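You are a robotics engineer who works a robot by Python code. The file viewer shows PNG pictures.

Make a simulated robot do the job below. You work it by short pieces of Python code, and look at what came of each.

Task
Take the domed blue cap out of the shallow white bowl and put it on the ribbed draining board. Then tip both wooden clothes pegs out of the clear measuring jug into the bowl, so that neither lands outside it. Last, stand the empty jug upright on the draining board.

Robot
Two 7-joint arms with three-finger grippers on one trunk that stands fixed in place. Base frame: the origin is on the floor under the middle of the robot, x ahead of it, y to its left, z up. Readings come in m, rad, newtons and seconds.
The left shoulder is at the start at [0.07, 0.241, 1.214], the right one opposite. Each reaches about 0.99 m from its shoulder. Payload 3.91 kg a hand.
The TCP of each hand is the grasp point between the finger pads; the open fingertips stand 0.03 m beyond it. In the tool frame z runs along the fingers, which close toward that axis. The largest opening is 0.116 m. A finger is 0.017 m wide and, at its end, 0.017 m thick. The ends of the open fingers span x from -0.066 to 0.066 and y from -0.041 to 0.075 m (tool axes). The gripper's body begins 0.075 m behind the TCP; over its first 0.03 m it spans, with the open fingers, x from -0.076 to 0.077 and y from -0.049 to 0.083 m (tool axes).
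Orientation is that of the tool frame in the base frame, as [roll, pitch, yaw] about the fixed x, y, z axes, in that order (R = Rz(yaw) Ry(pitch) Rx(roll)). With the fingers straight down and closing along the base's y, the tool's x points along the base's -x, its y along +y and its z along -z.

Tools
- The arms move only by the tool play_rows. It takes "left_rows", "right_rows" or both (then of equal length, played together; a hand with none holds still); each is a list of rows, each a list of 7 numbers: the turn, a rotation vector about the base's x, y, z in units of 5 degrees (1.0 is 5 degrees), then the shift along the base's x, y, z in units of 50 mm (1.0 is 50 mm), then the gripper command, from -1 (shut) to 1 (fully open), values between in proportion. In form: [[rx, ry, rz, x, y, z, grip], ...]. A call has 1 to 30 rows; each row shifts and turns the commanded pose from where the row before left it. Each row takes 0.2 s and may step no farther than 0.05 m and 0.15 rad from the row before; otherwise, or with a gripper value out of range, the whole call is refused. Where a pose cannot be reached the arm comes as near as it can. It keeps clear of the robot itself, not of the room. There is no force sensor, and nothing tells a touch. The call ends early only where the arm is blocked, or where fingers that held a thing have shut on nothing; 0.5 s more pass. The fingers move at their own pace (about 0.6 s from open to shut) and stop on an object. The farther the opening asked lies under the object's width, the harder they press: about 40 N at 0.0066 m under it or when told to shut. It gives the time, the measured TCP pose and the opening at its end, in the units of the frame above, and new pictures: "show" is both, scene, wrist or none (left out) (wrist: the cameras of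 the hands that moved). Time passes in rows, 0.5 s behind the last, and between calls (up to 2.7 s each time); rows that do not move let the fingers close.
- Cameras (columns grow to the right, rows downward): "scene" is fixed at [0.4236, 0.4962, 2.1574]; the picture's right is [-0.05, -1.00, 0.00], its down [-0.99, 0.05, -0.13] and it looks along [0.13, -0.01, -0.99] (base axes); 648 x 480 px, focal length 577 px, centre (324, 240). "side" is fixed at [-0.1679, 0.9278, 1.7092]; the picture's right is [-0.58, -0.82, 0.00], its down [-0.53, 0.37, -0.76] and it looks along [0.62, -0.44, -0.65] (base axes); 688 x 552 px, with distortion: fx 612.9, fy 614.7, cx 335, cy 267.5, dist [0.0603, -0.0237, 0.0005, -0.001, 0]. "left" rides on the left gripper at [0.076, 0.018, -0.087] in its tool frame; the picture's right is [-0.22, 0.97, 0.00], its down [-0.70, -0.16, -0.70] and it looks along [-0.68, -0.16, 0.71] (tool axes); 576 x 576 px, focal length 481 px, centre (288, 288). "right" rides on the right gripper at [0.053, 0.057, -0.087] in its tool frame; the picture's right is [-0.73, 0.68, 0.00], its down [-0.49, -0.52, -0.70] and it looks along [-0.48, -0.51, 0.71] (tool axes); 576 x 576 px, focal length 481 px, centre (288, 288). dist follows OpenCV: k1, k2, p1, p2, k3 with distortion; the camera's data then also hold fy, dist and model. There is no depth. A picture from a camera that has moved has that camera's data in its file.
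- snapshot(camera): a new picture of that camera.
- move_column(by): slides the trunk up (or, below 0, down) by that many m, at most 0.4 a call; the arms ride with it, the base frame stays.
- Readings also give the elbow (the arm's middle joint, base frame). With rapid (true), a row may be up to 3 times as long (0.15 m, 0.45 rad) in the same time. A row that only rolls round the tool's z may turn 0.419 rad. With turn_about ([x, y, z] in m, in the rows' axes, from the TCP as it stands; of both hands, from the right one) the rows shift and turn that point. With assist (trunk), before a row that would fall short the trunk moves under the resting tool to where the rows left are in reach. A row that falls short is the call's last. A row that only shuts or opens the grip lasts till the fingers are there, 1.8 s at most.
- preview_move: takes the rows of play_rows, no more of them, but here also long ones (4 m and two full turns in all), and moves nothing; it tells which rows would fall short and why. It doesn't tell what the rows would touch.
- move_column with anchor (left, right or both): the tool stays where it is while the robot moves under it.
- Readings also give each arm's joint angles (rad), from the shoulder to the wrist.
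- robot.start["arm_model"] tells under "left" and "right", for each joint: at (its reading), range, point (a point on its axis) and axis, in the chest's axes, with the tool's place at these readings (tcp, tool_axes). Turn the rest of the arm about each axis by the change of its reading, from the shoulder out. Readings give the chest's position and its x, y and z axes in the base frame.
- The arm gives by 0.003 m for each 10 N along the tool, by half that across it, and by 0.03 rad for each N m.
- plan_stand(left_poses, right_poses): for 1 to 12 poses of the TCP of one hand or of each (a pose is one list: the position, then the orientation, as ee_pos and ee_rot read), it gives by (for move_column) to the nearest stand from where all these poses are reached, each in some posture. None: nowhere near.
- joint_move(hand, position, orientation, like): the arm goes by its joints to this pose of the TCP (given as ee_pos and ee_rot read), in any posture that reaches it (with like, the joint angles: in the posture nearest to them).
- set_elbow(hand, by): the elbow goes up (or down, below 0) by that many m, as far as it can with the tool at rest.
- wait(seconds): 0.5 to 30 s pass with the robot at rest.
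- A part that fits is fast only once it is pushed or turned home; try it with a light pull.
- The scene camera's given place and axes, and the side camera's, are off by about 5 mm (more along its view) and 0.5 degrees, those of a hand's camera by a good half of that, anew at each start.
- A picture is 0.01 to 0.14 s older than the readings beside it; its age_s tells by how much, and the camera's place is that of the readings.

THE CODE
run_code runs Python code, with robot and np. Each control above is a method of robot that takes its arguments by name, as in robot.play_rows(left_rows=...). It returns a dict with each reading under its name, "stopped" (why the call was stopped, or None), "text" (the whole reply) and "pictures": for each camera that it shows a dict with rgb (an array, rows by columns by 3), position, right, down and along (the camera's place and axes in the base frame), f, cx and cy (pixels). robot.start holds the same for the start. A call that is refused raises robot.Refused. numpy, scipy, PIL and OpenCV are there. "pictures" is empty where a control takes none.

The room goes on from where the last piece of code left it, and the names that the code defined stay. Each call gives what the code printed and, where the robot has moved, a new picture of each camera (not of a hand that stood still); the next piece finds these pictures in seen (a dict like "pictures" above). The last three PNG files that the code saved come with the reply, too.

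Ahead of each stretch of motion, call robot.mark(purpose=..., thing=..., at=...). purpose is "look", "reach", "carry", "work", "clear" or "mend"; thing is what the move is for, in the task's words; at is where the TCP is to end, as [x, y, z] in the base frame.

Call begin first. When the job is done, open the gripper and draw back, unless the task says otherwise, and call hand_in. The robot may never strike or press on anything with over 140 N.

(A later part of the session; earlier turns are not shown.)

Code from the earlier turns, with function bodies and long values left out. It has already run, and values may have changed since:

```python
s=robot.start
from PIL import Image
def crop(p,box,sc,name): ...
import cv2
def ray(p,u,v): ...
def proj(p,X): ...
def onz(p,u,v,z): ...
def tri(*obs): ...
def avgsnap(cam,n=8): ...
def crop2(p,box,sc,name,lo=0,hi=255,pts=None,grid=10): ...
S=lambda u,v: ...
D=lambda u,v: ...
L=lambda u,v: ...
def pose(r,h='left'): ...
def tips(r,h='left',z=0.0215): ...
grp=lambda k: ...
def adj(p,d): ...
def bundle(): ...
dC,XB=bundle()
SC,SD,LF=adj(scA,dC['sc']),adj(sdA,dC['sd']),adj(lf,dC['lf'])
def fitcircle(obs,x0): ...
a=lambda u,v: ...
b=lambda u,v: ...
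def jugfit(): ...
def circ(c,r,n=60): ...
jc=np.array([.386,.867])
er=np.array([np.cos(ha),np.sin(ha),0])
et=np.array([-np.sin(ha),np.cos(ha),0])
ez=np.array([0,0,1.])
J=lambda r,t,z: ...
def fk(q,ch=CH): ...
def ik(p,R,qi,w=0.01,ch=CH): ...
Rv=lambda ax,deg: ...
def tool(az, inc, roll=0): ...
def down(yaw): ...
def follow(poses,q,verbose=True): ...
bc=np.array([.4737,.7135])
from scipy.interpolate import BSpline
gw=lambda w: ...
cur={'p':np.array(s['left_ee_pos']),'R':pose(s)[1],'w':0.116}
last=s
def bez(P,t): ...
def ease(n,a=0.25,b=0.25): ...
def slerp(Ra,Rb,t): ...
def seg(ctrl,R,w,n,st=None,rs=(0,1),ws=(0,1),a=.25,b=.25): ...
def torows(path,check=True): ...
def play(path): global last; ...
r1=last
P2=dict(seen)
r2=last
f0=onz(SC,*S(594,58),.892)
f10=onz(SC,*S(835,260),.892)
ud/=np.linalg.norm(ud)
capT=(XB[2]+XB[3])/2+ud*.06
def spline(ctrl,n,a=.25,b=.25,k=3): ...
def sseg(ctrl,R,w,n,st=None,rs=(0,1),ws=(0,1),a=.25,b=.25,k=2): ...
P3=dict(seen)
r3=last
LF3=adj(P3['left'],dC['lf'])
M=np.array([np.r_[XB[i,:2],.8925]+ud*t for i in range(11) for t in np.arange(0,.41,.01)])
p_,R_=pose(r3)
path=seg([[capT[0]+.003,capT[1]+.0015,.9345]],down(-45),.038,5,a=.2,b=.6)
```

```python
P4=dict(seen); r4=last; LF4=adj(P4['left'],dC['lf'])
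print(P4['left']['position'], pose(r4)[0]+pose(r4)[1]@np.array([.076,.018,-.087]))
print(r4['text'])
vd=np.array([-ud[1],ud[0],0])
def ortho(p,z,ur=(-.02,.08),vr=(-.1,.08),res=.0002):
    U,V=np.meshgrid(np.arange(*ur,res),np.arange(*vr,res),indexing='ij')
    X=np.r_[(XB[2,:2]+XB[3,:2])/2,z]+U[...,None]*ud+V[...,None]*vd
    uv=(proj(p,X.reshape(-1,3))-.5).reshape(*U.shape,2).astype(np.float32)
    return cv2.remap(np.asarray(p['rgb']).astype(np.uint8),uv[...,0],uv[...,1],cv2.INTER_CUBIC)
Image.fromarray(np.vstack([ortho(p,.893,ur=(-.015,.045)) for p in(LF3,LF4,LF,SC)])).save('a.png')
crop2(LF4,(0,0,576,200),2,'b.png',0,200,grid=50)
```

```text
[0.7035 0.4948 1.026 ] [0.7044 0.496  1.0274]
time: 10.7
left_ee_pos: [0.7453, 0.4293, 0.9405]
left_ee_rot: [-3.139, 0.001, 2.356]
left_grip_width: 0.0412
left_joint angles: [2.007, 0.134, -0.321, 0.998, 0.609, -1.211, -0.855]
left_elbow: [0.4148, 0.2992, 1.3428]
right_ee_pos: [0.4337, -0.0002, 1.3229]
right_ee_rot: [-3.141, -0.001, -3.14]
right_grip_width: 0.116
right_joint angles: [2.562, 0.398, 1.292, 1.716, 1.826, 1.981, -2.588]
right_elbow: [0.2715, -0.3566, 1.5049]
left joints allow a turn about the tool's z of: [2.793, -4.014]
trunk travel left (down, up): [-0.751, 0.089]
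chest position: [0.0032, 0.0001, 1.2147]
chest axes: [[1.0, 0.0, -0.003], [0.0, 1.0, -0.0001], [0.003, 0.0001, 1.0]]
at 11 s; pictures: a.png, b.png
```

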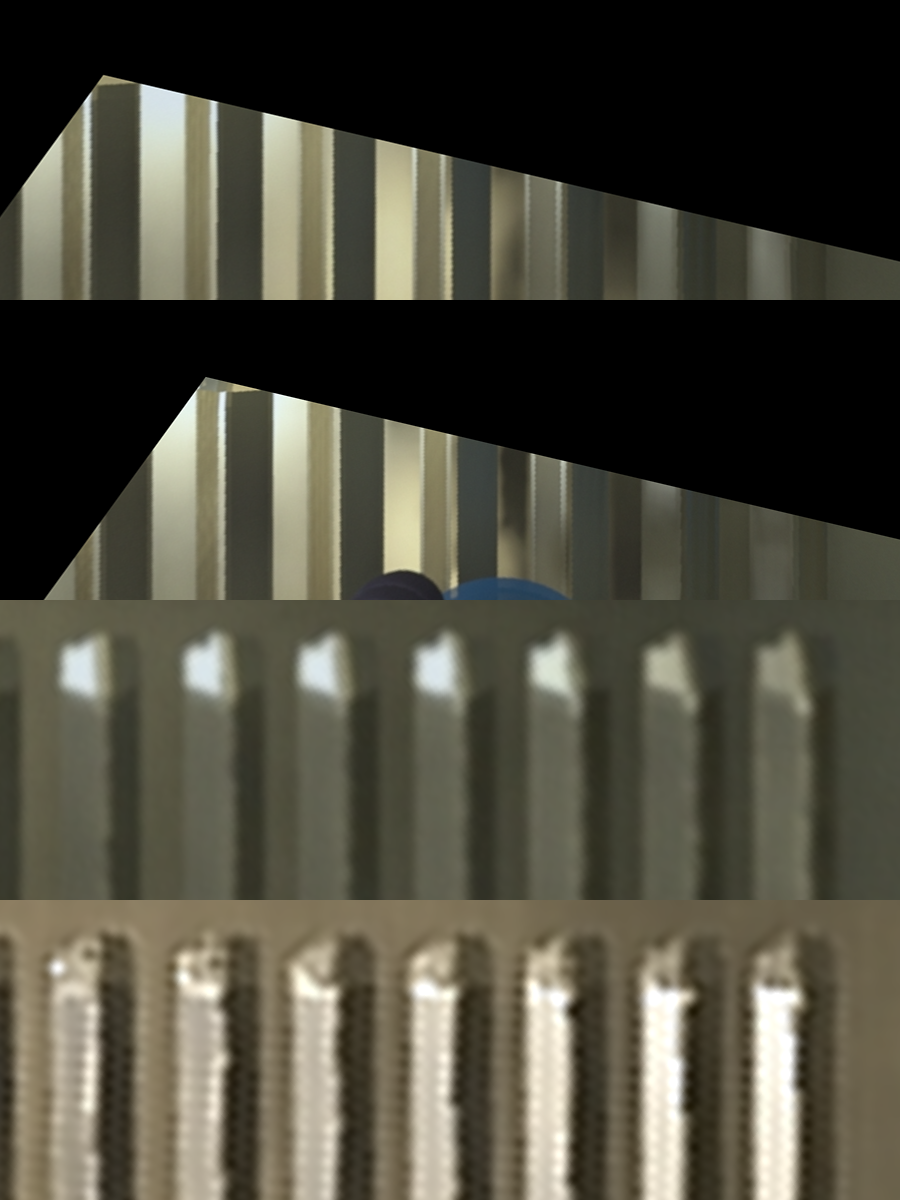

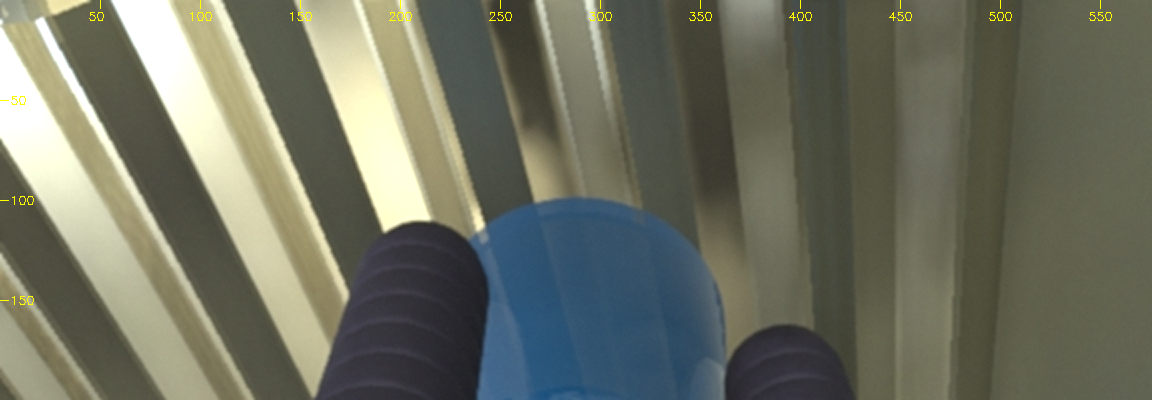

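```python
for r_ in(s,r1,r2,r3,r4):
    print(fk(np.array(r_['left_joint angles']))[0],pose(r_)[0],r_['right_ee_pos'],r_['chest position'])
for P_ in (P2,P3,P4):
    a_=np.asarray(P_['left']['rgb']).astype(float); m=(a_[...,2]-a_[...,0]>35); m[310:]=0
    ys,xs=np.nonzero(m); print(ys.min(),ys.max(),xs.mean().round(2),ys.mean().round(2))
```

```text
[0.4675 0.5289 1.2683] [0.4717 0.5302 1.2659] [0.4337, 0.0018, 1.3241] [0.0045, 0.0011, 1.2139]
[0.4683 0.7114 1.0244] [0.4722 0.7128 1.0213] [0.4335, 0.0018, 1.3244] [0.0038, 0.0017, 1.214]
[0.4697 0.7117 0.9559] [0.4719 0.7131 0.9516] [0.4336, 0.0018, 1.3244] [0.0038, 0.0017, 1.214]
[0.7359 0.4286 0.971 ] [0.7392 0.4288 0.9671] [0.4336, 0.0015, 1.3245] [0.0048, 0.0007, 1.2132]
[0.7425 0.4296 0.9434] [0.7453 0.4293 0.9405] [0.4337, -0.0002, 1.3229] [0.0032, 0.0001, 1.2147]
98 299 293.28 199.8
99 300 291.71 204.09
100 300 291.24 202.27
at 11 s; pictures: none, as the robot has not moved
```

```python
robot.mark(purpose='clear',thing='domed blue cap',at=[.745,.431,.995])
st=(cur['p'],cur['R'],.062)
path=[st]+seg([cur['p']+[0,0,.06]],cur['R'],.062,3,st=st,a=.5,b=.01)
r=play(path)
INC=40
Rg=tool(115,INC,60); pg=J(.080,0,.965); tz=Rg[:,2]
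pre=pg-tz*.075
path=sseg([cur['p']+[-.02,.02,.06],[.62,.58,1.11],pre-tz*.11,pre],Rg,.028,17,rs=(.02,.85),ws=(.15,.7),a=.12,b=.25)
q=np.array(last['left_joint angles'])
for p_,R_,_ in path:
    q,e=ik(p_,R_,q); print(p_,q.round(2),round(e,4))
print(robot.preview_move(left_rows=torows(path))['text'])
robot.mark(purpose='reach',thing='clear measuring jug',at=[*map(float,pg)])
r=play(path)
```

```text
stopped None t 12.4 pos [0.7442 0.431  0.9964] err [-0.0017 -0.0013  0.0019] roterr [-0.15  0.06 -0.01] grip 0.0619
q [2.096, 0.122, -0.342, 1.018, 0.63, -1.299, -0.824] elbow [0.4046, 0.2989, 1.3749] chest [0.0054, 0.0017, 1.2129]
[0.7428 0.4355 1.0032] [ 2.09  0.13 -0.34  0.99  0.63 -1.33 -0.81] 0.0
[0.7313 0.4479 1.027 ] [ 2.11  0.14 -0.35  0.97  0.61 -1.42 -0.84] 0.0
[0.7116 0.4703 1.0533] [ 2.15  0.15 -0.37  0.96  0.57 -1.53 -0.91] 0.0
[0.6891 0.4969 1.0725] [ 2.18  0.17 -0.39  0.97  0.52 -1.6  -1.  ] 0.0
[0.6652 0.5257 1.0861] [ 2.21  0.18 -0.41  1.    0.46 -1.63 -1.12] 0.0
[0.6419 0.5567 1.0951] [ 2.23  0.19 -0.44  1.04  0.37 -1.63 -1.24] 0.0
[0.6197 0.5894 1.0999] [ 2.25  0.21 -0.47  1.07  0.28 -1.6  -1.38] 0.0
[0.5987 0.6233 1.1011] [ 2.26  0.22 -0.5   1.11  0.17 -1.55 -1.51] 0.0
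[0.5791 0.6579 1.0991] [ 2.27  0.24 -0.52  1.15  0.05 -1.47 -1.65] 0.0
[0.5605 0.6928 1.0943] [ 2.27  0.27 -0.55  1.19 -0.07 -1.38 -1.77] 0.0
[0.5426 0.7272 1.0855] [ 2.26  0.29 -0.58  1.23 -0.2  -1.27 -1.89] 0.0
[0.5255 0.7608 1.0726] [ 2.25  0.32 -0.61  1.27 -0.34 -1.14 -1.99] 0.0
[0.5095 0.793  1.0555] [ 2.22  0.35 -0.64  1.29 -0.46 -1.03 -2.06] 0.0
[0.4972 0.8183 1.0385] [ 2.19  0.4  -0.64  1.25 -0.48 -0.99 -2.08] 0.0
[0.489  0.8355 1.0249] [ 2.16  0.44 -0.65  1.22 -0.49 -0.96 -2.1 ] 0.0
[0.4843 0.8455 1.0162] [ 2.14  0.46 -0.65  1.2  -0.5  -0.95 -2.1 ] 0.0
[0.4828 0.8487 1.0132] [ 2.13  0.47 -0.65  1.19 -0.5  -0.94 -2.11] 0.0
every row is in reach
stopped None t 16.2 pos [0.4789 0.848  1.0155] err [-0.0039 -0.0007  0.0023] roterr [ 0.01  0.1  -0.12] grip 0.0282
q [2.152, 0.449, -0.674, 1.236, -0.499, -0.913, -2.115] elbow [0.3569, 0.4205, 1.3691] chest [0.0044, 0.0011, 1.2137]
at 16 s; pictures: scene, left, side
```

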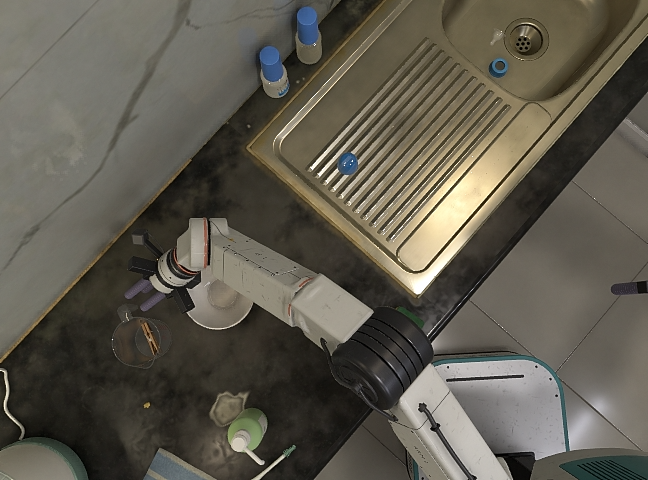

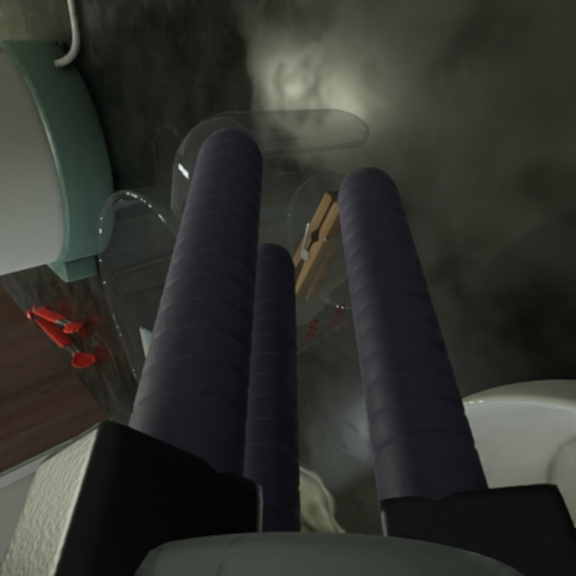

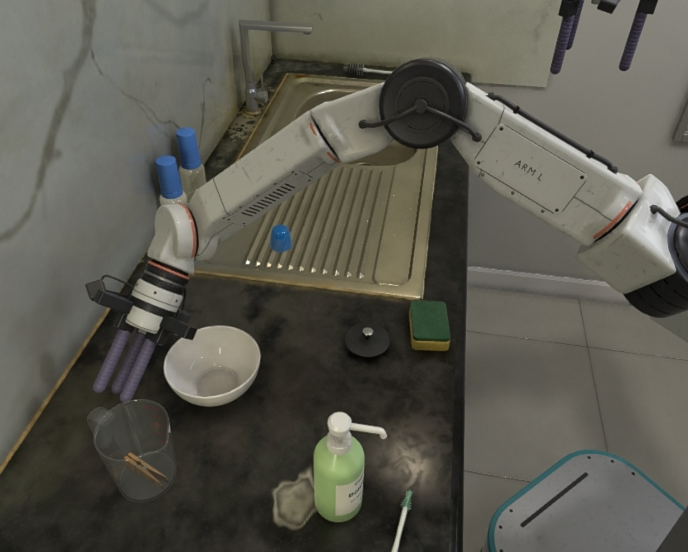

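```python
P5=dict(seen); r5=last; LF5=adj(avgsnap('left',4),dC['lf']); SD5=adj(avgsnap('side',4),dC['sd']); SC5=adj(avgsnap('scene',4),dC['sc'])
print(P5['left']['position'], pose(r5)[0]+pose(r5)[1]@np.array([.076,.018,-.087]))
H=np.array([J(.074+.005*np.cos(a),.011*np.sin(a),z) for z in(.93,.96,.99) for a in np.linspace(0,2*np.pi,24)])
M=np.vstack([H,circ([*jc,1.0144],.0467),circ([*jc,.9034],.0381),tips(r5),circ([*bc,.9696],.0737,120)])
crop2(LF5,(80,80,410,380),3,'a.png',10,150,proj(LF5,M),grid=50)
crop2(SD5,(78,270,218,450),6,'b.png',10,160,proj(SD5,M))
crop2(SC5,(105,245,205,345),10,'c.png',10,160,proj(SC5,M))
```

```text
left noise 1.7160478454766634 None
side noise 0.6299819023797154 None
scene noise 0.6156581109469581 None
[0.5678 0.8311 1.0888] [0.5689 0.8321 1.0884]
at 16 s; pictures: a.png, b.png, c.png
```

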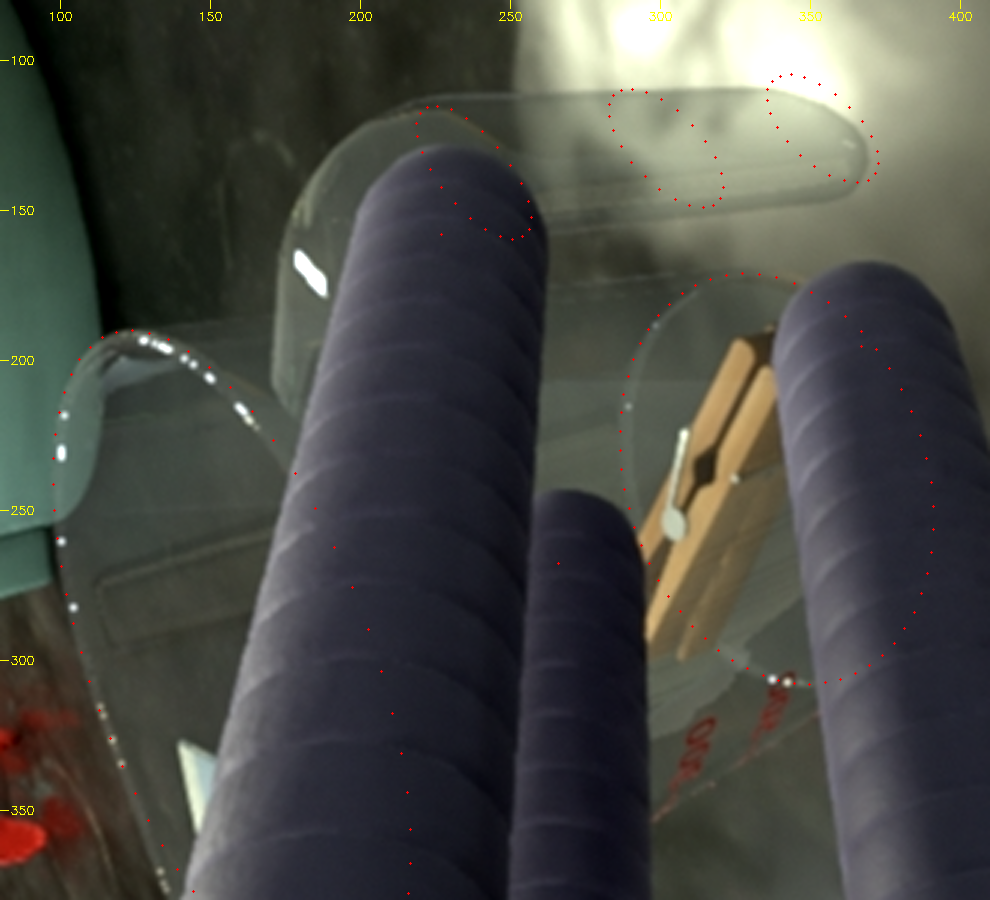

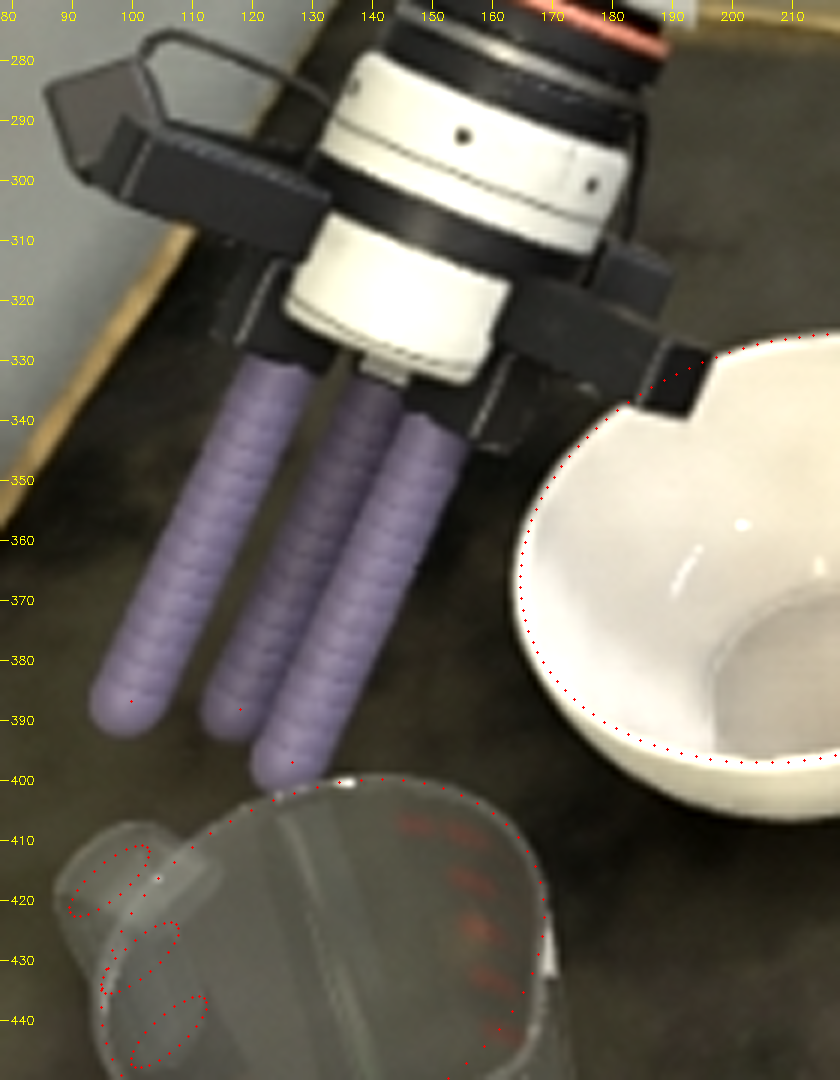

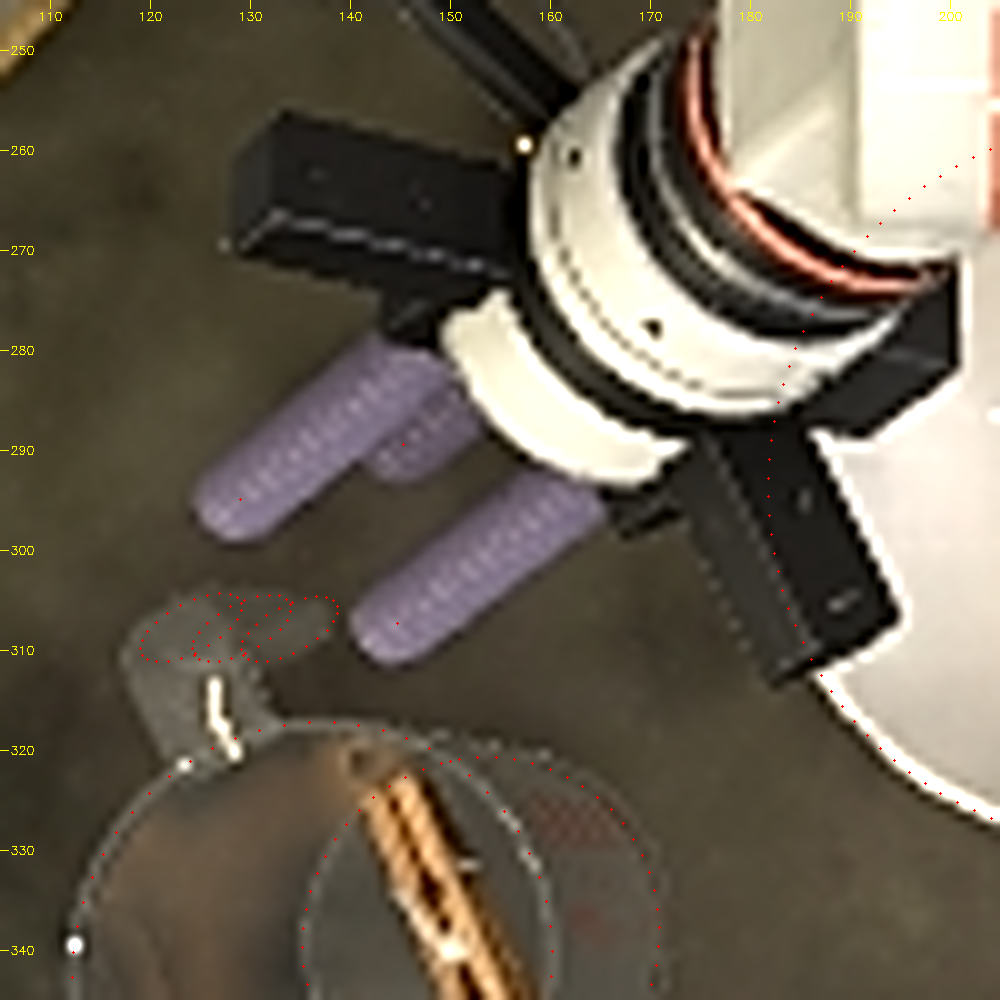

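```python
toJ=lambda X:np.array([(X-J(0,0,0))@er,(X-J(0,0,0))@et,X[2]])
act=J(.076,-.056,1.015); off=cur['p']-act; print(off)
pg=J(.0800,.002,.962); goal=pg+off
path=sseg([goal-tz*.066,goal-tz*.05,goal],Rg,.028,7,a=.4,b=.4)
for p_,_,_ in path: print(toJ(p_-off))
r=play(path); print(toJ(pose(r)[0]))
```

```text
[ 0.0042  0.0004 -0.0018]
[ 0.077  -0.0541  1.0124]
[ 0.0793 -0.048   1.0047]
[ 0.08   -0.0356  0.9935]
[ 0.08   -0.0212  0.9814]
[ 0.08   -0.0083  0.9706]
[ 0.08   -0.0006  0.9642]
[0.08  0.002 0.962]
stopped None t 18.0 pos [0.4594 0.901  0.9617] err [-0.0025 -0.002   0.0015] roterr [-0.07  0.1  -0.03] grip 0.0282
q [2.012, 0.59, -0.632, 1.066, -0.515, -0.867, -2.157] elbow [0.3499, 0.4649, 1.3161] chest [0.0043, 0.0014, 1.2137]
[ 0.0809 -0.0002  0.9617]
at 18 s; pictures: scene, left, side
```

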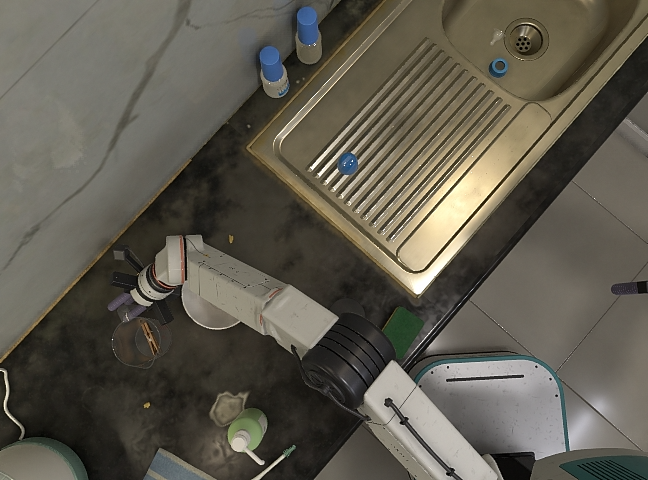

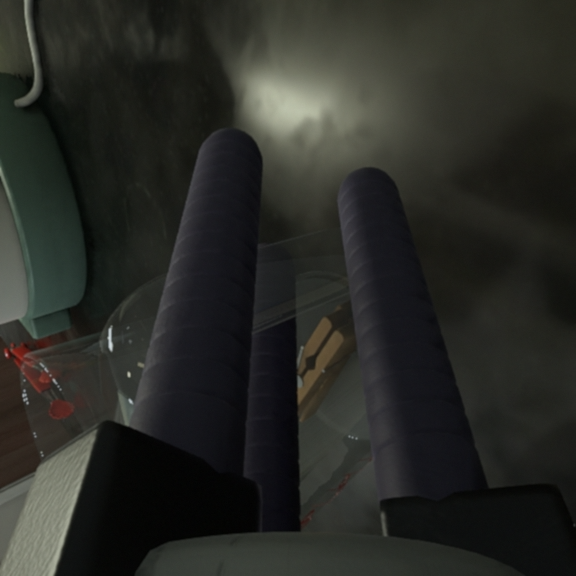

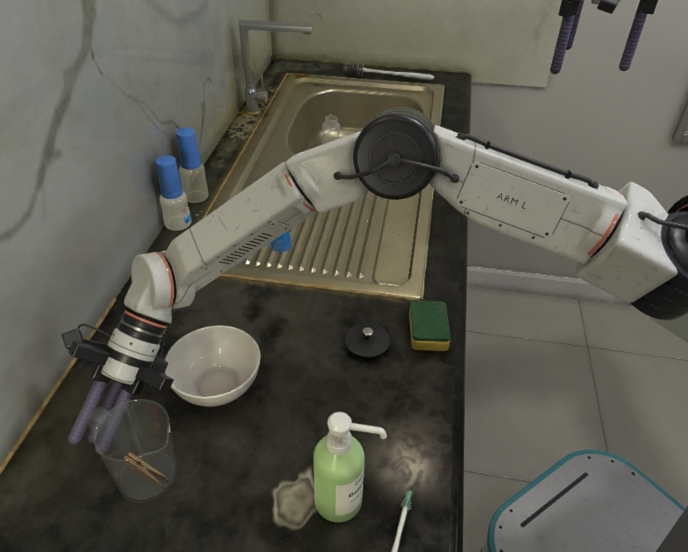

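```python
P6=dict(seen); r6=last
r=play([(cur['p'],cur['R'],0.0)]); print(toJ(pose(r)[0]))
r7=r; LF7=adj(avgsnap('left',4),dC['lf']); SD7=adj(avgsnap('side',2),dC['sd']); SC7=adj(avgsnap('scene',2),dC['sc'])
JM=np.vstack([H,circ([*jc,1.0144],.0467),circ([*jc,.9034],.0381),J(-.0566,0,1.0147)])
M=np.vstack([JM,tips(r7),circ([*bc,.9696],.0737,120)])
crop2(LF7,(0,100,500,576),2,'a.png',10,150,proj(LF7,M),grid=50)
crop2(SD7,(60,340,220,510),6,'b.png',10,160,proj(SD7,M))
crop2(SC7,(100,275,200,375),10,'c.png',10,160,proj(SC7,M))
```

```text
stopped None t 18.9 pos [0.4589 0.9019 0.9625] err [-0.003  -0.0011  0.0023] roterr [-0.62  1.09  0.04] grip 0.0175
q [2.009, 0.599, -0.621, 1.051, -0.504, -0.897, -2.173] elbow [0.3487, 0.4645, 1.3172] chest [0.0041, 0.0009, 1.2137]
[0.0808 0.0008 0.9625]
left noise 1.3641424589483806 None
side noise 0.41978561046511625 None
scene noise 0.4095989797668038 None
at 19 s; pictures: scene, left, side, a.png, b.png, c.png
```

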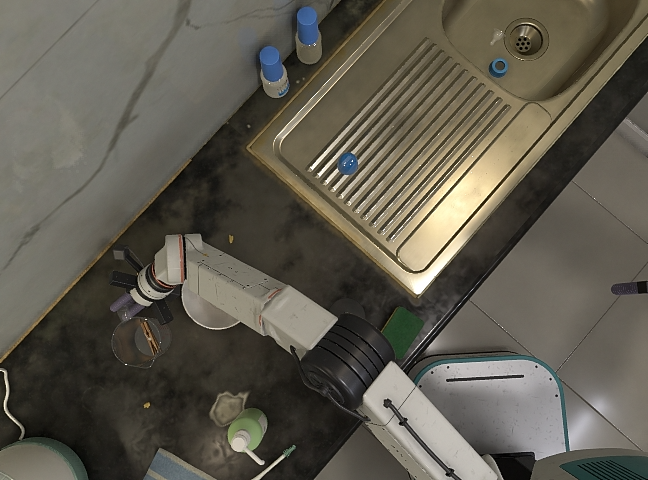

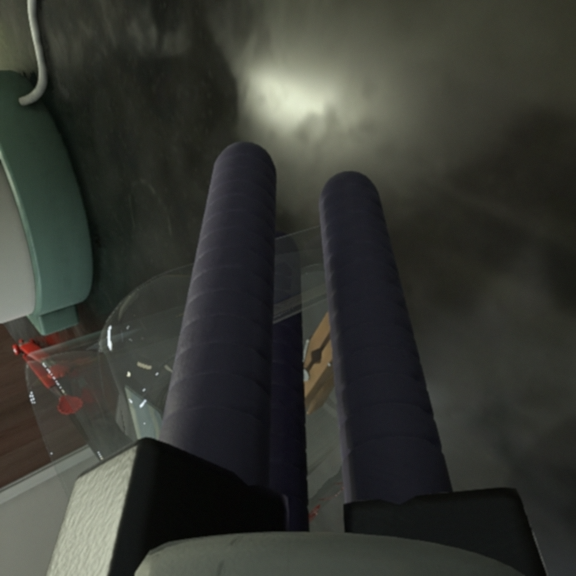

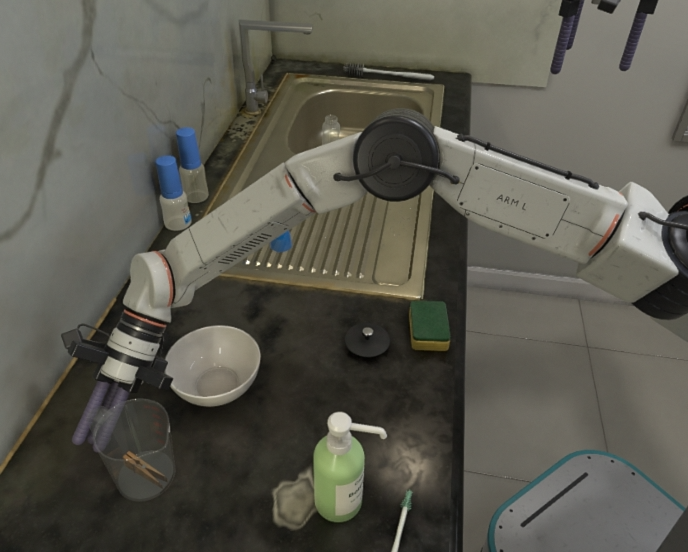

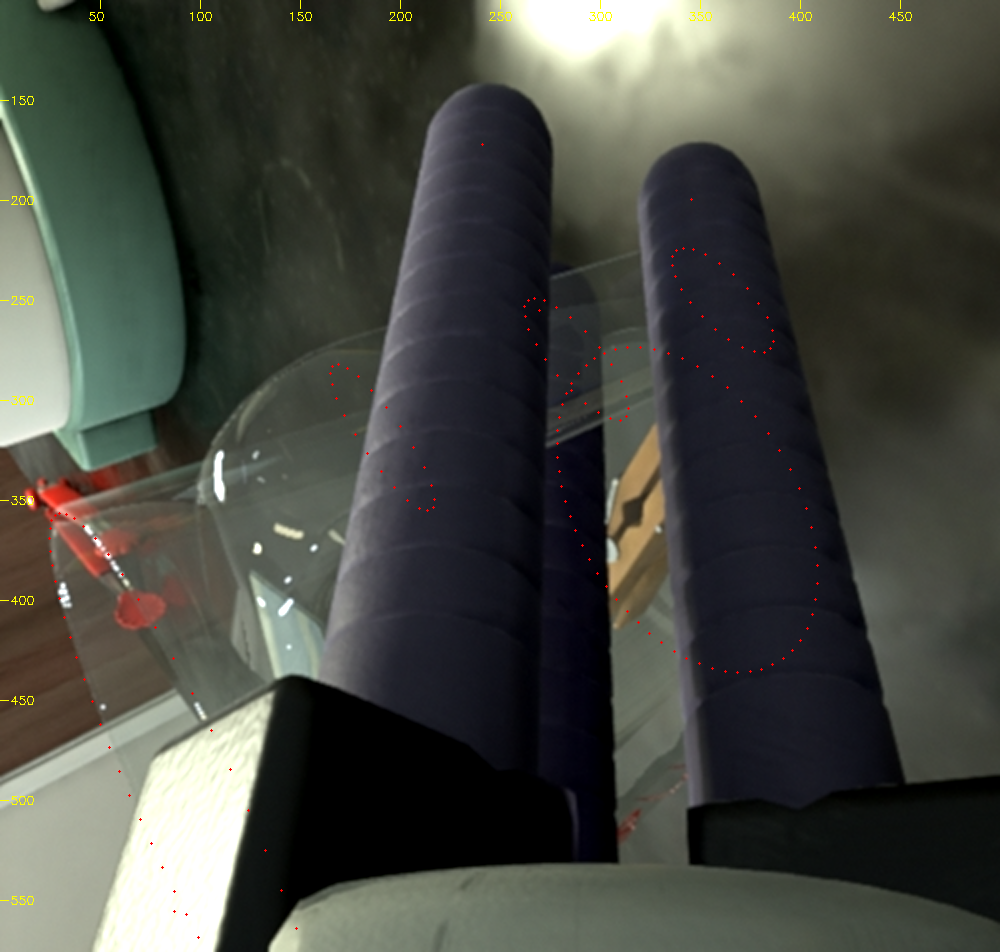

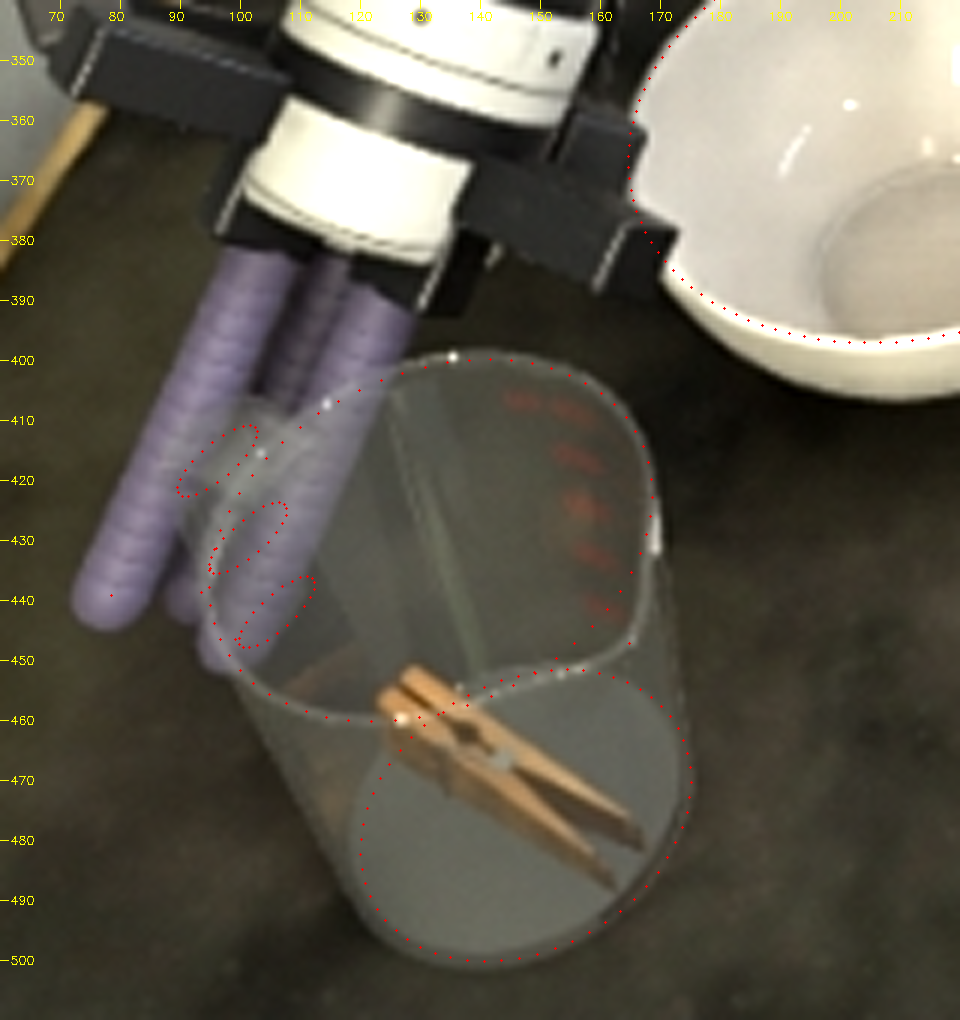

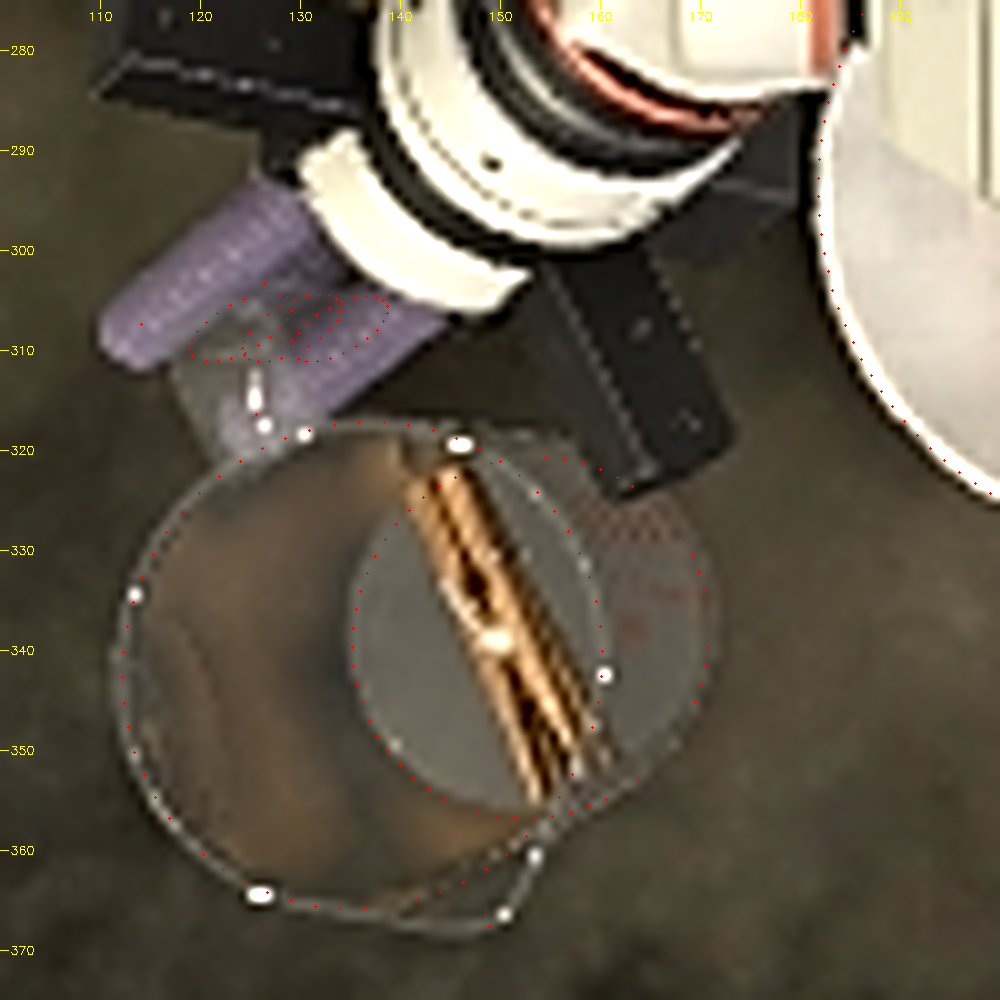

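```python
p7,R7=pose(r7)
# jug frame (x: to handle, z: up, origin: middle of base) in the tool frame
Rj=Rv(-et,1.0)@np.stack([er,et,ez],1); oj=J(.0015,0.0005,.9007)
RjT=R7.T@Rj; ojT=R7.T@(oj-p7)
lipJ=np.array([-.0566,0,.1147])
jugP=np.vstack([circ([0,0,z],.0405+.007*z/.115,48) for z in np.linspace(0,.115,16)]+[lipJ])
gp=[circ([0,0,z],rr,24) for z,rr in[(-.075,.027),(-.09,.037),(-.115,.037),(-.14,.037),(-.17,.04),(-.2,.055),(-.23,.06),(-.27,.05)]]
for a_,rm,zs in[(90,.084,(-.088,-.11)),(210,.084,(-.088,-.11)),(330,.084,(-.088,-.11)),(150,.056,(-.085,-.135)),(13,.108,(-.075,-.12))]:
    e1=np.array([np.cos(np.radians(a_)),np.sin(np.radians(a_)),0]); e2=np.cross(ez,e1)
    gp.append(np.array([e1*r_+e2*t_+ez*z_ for r_ in np.linspace(.03,rm,6) for t_ in(-.013,.013) for z_ in zs]))
gripP=np.vstack(gp)
prof=np.array([[.0,.905],[.034,.905],[.052,.92],[.064,.94],[.071,.958],[.0737,.969]]); prof=np.vstack([np.linspace(a_,b_,10) for a_,b_ in zip(prof,prof[1:])])
def clear(p,R):
    out=[]
    for X in(p+(ojT+jugP@RjT.T)@R.T,p+gripP@R.T):
        rz=np.stack([np.linalg.norm(X[:,:2]-bc,axis=1),X[:,2]],1)
        out+=[np.linalg.norm(rz[:,None]-prof,axis=2).min()-.002,X[:,2].min()-.9,((1.553-X[:,0]-X[:,1])/2**.5).min()]
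    return np.round(out,3)
def jugpose(g,psi,back,z):
    Rjug=Rv(ez,25+psi)@Rv([0,-1,0],g); e=Rv(ez,25+psi)[:,0]
    R=Rjug@RjT.T; lip=np.r_[bc,z]+e*back
    return lip-R@(ojT+RjT@lipJ),R
for psi in(0,15,25,35):
    print('psi',psi)
    follow([('lift',p7+[0,0,.08],Rg)]+[('g%d'%g,*jugpose(g,psi,.03,z)) for g,z in[(68,.995),(90,.978),(110,.972),(125,.97),(140,.975)]],np.array(r7['left_joint angles']))
PSI=25; off=np.array([.003,.0013,-.002])
pA,RA=jugpose(68,PSI,.03,.995); print(pA)
path=sseg([cur['p']+[0,0,.06],cur['p']+[.01,-.01,.135],pA+off],RA,0,17,rs=(.15,1),a=.2,b=.2)
for p_,R_,_ in path: print(p_,clear(p_-off,R_))
pour=[(jugpose(g,PSI,.03,np.interp(g,[68,90,110,125,140],[.995,.978,.972,.97,.975])),g) for g in range(72,141,6)]
for (p_,R_),g in pour: print(g,p_,clear(p_,R_))
print(robot.preview_move(left_rows=torows(path+[(p_+off,R_,0) for (p_,R_),g in pour]))['text'])
```

```text
psi 0
lift turn 1 [ 2.17  0.57 -0.68  1.09 -0.5  -0.96 -2.22] err 0.000 elbow [0.33 0.46 1.36] wrist [0.53 0.75 1.19]
g68 turn 66 [ 1.72 -0.21 -1.27  1.61 -0.19  0.01 -1.34] err 0.000 elbow [0.44 0.2  1.26] wrist [0.55 0.56 1.16]
g90 turn 22 [ 1.36 -0.34 -1.56  1.81  0.17  0.19 -1.13] err 0.000 elbow [0.42 0.15 1.14] wrist [0.49 0.53 1.12]
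g110 turn 20 [ 0.96 -0.37 -1.83  1.92  0.58  0.11 -0.89] err 0.000 elbow [0.37 0.14 1.02] wrist [0.45 0.51 1.08]
g125 turn 15 [ 0.6  -0.3  -2.07  1.95  0.82 -0.17 -0.52] err 0.000 elbow [0.29 0.16 0.93] wrist [0.43 0.5  1.04]
g140 turn 15 [ 0.36 -0.22 -2.23  1.93  0.89 -0.49 -0.06] err 0.000 elbow [0.22 0.19 0.88] wrist [0.42 0.5  1.  ]
psi 15
lift turn 1 [ 2.17  0.57 -0.68  1.09 -0.5  -0.96 -2.22] err 0.000 elbow [0.33 0.46 1.36] wrist [0.53 0.75 1.19]
g68 turn 67 [ 1.77 -0.09 -1.19  1.42 -0.26 -0.41 -1.07] err 0.000 elbow [0.44 0.24 1.28] wrist [0.58 0.58 1.16]
g90 turn 22 [ 1.43 -0.28 -1.51  1.65 -0.11 -0.24 -0.7 ] err 0.000 elbow [0.43 0.17 1.16] wrist [0.54 0.54 1.12]
g110 turn 20 [ 1.09 -0.36 -1.76  1.77  0.08 -0.3  -0.33] err 0.000 elbow [0.39 0.14 1.05] wrist [0.5  0.52 1.08]
g125 turn 15 [ 0.87 -0.37 -1.89  1.8   0.2  -0.48 -0.02] err 0.000 elbow [0.35 0.14 0.99] wrist [0.49 0.5  1.04]
g140 turn 15 [ 0.72 -0.36 -1.97  1.79  0.31 -0.71  0.29] err 0.000 elbow [0.32 0.14 0.95] wrist [0.48 0.49 1.  ]
psi 25
lift turn 1 [ 2.17  0.57 -0.68  1.09 -0.5  -0.96 -2.22] err 0.000 elbow [0.33 0.46 1.36] wrist [0.53 0.75 1.19]
g68 turn 70 [ 1.8   0.01 -1.12  1.28 -0.23 -0.69 -0.97] err 0.000 elbow [0.43 0.27 1.28] wrist [0.61 0.6  1.16]
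g90 turn 22 [ 1.54 -0.21 -1.39  1.52 -0.18 -0.53 -0.55] err 0.000 elbow [0.44 0.19 1.2 ] wrist [0.57 0.56 1.12]
g110 turn 20 [ 1.26 -0.33 -1.59  1.65 -0.08 -0.58 -0.17] err 0.000 elbow [0.41 0.15 1.11] wrist [0.54 0.52 1.08]
g125 turn 15 [ 1.08 -0.36 -1.7   1.68  0.02 -0.74  0.13] err 0.000 elbow [0.39 0.14 1.05] wrist [0.52 0.51 1.04]
g140 turn 15 [ 0.95 -0.37 -1.77  1.67  0.14 -0.95  0.42] err 0.000 elbow [0.36 0.14 1.01] wrist [0.52 0.5  1.  ]
psi 35
lift turn 1 [ 2.17  0.57 -0.68  1.09 -0.5  -0.96 -2.22] err 0.000 elbow [0.33 0.46 1.36] wrist [0.53 0.75 1.19]
g68 turn 74 [ 1.8   0.11 -1.07  1.14 -0.16 -0.96 -0.89] err 0.000 elbow [0.43 0.31 1.28] wrist [0.62 0.63 1.16]
g90 turn 22 [ 1.61 -0.12 -1.29  1.39 -0.17 -0.82 -0.48] err 0.000 elbow [0.44 0.23 1.22] wrist [0.59 0.58 1.12]
g110 turn 20 [ 1.39 -0.25 -1.45  1.51 -0.1  -0.88 -0.09] err 0.000 elbow [0.43 0.18 1.15] wrist [0.57 0.54 1.08]
g125 turn 15 [ 1.24 -0.31 -1.55  1.54 -0.02 -1.02  0.2 ] err 0.000 elbow [0.41 0.16 1.1 ] wrist [0.56 0.52 1.04]
g140 turn 15 [ 1.11 -0.32 -1.62  1.53  0.1  -1.23  0.48] err 0.000 elbow [0.4  0.16 1.06] wrist [0.55 0.51 1.  ]
[0.5581 0.8146 1.1017]
[0.4619 0.903  0.9628] [ 0.057 -0.     0.166  0.017  0.061  0.051]
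[0.4619 0.903  0.9704] [0.057 0.007 0.166 0.021 0.068 0.051]
[0.4621 0.9028 0.9832] [0.058 0.02  0.166 0.031 0.081 0.051]
[0.4625 0.9023 1.0005] [0.057 0.034 0.167 0.046 0.099 0.052]
[0.4633 0.9016 1.0178] [0.055 0.04  0.162 0.059 0.117 0.056]
[0.4645 0.9004 1.0351] [0.053 0.047 0.156 0.073 0.135 0.062]
[0.4662 0.8987 1.0523] [0.052 0.055 0.15  0.086 0.154 0.068]
[0.4704 0.8948 1.0685] [0.05  0.063 0.143 0.099 0.169 0.075]
[0.4803 0.886  1.0796] [0.042 0.066 0.135 0.105 0.175 0.082]
[0.4922 0.8756 1.0866] [0.035 0.067 0.128 0.106 0.173 0.09 ]
[0.5048 0.8646 1.0913] [0.028 0.066 0.12  0.106 0.168 0.098]
[0.5177 0.8535 1.0946] [0.023 0.066 0.112 0.1   0.163 0.103]
[0.5307 0.8422 1.0968] [0.021 0.065 0.104 0.09  0.157 0.102]
[0.5437 0.8309 1.0984] [0.019 0.065 0.096 0.081 0.152 0.102]
[0.5534 0.8225 1.0992] [0.019 0.066 0.091 0.077 0.147 0.102]
[0.5592 0.8175 1.0996] [0.018 0.067 0.087 0.076 0.145 0.101]
[0.5611 0.8159 1.0997] [0.018 0.067 0.086 0.076 0.144 0.101]
72 [0.5531 0.8087 1.1054] [0.018 0.072 0.09  0.074 0.143 0.111]
78 [0.5452 0.7992 1.11  ] [0.019 0.079 0.096 0.071 0.14  0.126]
84 [0.5366 0.789  1.1132] [0.019 0.083 0.104 0.067 0.137 0.142]
90 [0.5276 0.7783 1.115 ] [0.019 0.078 0.111 0.063 0.133 0.159]
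96 [0.5182 0.7671 1.1181] [0.022 0.076 0.116 0.058 0.129 0.177]
102 [0.5086 0.7556 1.1197] [0.024 0.074 0.12  0.052 0.123 0.195]
108 [0.4987 0.7438 1.1197] [0.026 0.073 0.125 0.046 0.117 0.214]
114 [0.4888 0.732  1.1187] [0.029 0.071 0.131 0.04  0.106 0.232]
120 [0.4789 0.7202 1.1164] [0.033 0.071 0.138 0.034 0.088 0.244]
126 [0.4692 0.7087 1.1131] [0.036 0.07  0.146 0.028 0.07  0.251]
132 [0.4598 0.6974 1.1105] [0.04  0.072 0.154 0.024 0.054 0.256]
138 [0.4507 0.6865 1.1063] [0.04  0.074 0.164 0.02  0.038 0.26 ]
every row is in reach
at 19 s; pictures: scene, side
```

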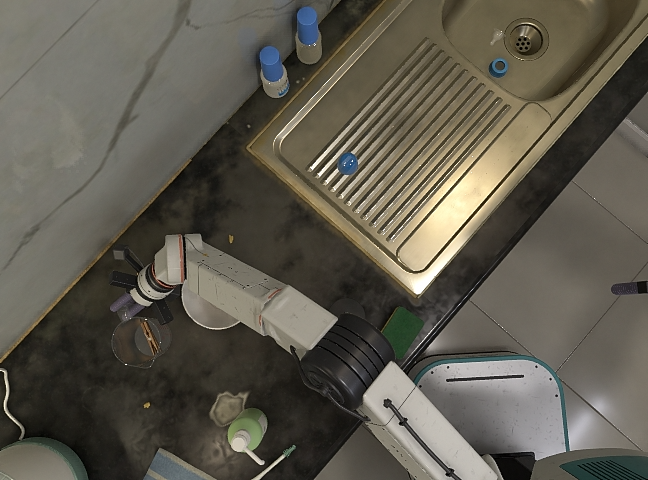

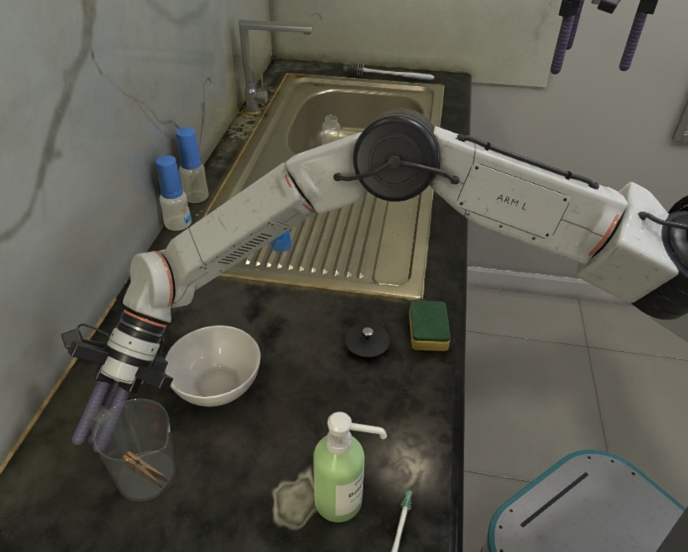

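```python
PSI=32
pA,RA=jugpose(65,PSI,.03,1.008)
path=sseg([cur['p']+[0,0,.06],cur['p']+[.005,-.008,.15],pA+off],RA,0,17,rs=(.15,1),a=.2,b=.2)
print(np.array([clear(p_-off,R_) for p_,R_,_ in path[2:]]).min(0))
robot.mark(purpose='carry',thing='clear measuring jug',at=[*map(float,pA)])
r=play(path); r8=r
def jugmodel(r):
    p,R=pose(r); X=np.vstack([circ([0,0,.1144],.0467),circ([0,0,.0034],.0381),lipJ]); return p+(ojT+X@RjT.T)@R.T
LF8=adj(avgsnap('left',4),dC['lf']); SD8=adj(avgsnap('side',2),dC['sd']); SC8=adj(avgsnap('scene',2),dC['sc'])
M=np.vstack([jugmodel(r),tips(r),circ([*bc,.9696],.0737,60)])
crop2(LF8,(0,100,500,576),2,'a.png',10,150,proj(LF8,M),grid=50)
crop2(SD8,(80,250,270,415),6,'b.png',10,200,proj(SD8,M))
crop2(SC8,(120,205,260,335),8,'c.png',10,200,proj(SC8,M))
```

```text
[0.027 0.02  0.086 0.031 0.081 0.051]
stopped None t 22.5 pos [0.5478 0.8299 1.1087] err [-0.0033 -0.0001  0.0015] roterr [-0.17  0.15  0.06] grip 0.0172
q [1.859, 0.108, -1.047, 1.162, -0.204, -0.908, -0.969] elbow [0.4244, 0.3109, 1.3026] chest [0.0042, 0.0021, 1.2135]
left noise 4.420286703336542 None
side noise 0.4196350831367262 None
scene noise 0.4097168638545953 None
at 23 s; pictures: scene, left, side, a.png, b.png, c.png
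```

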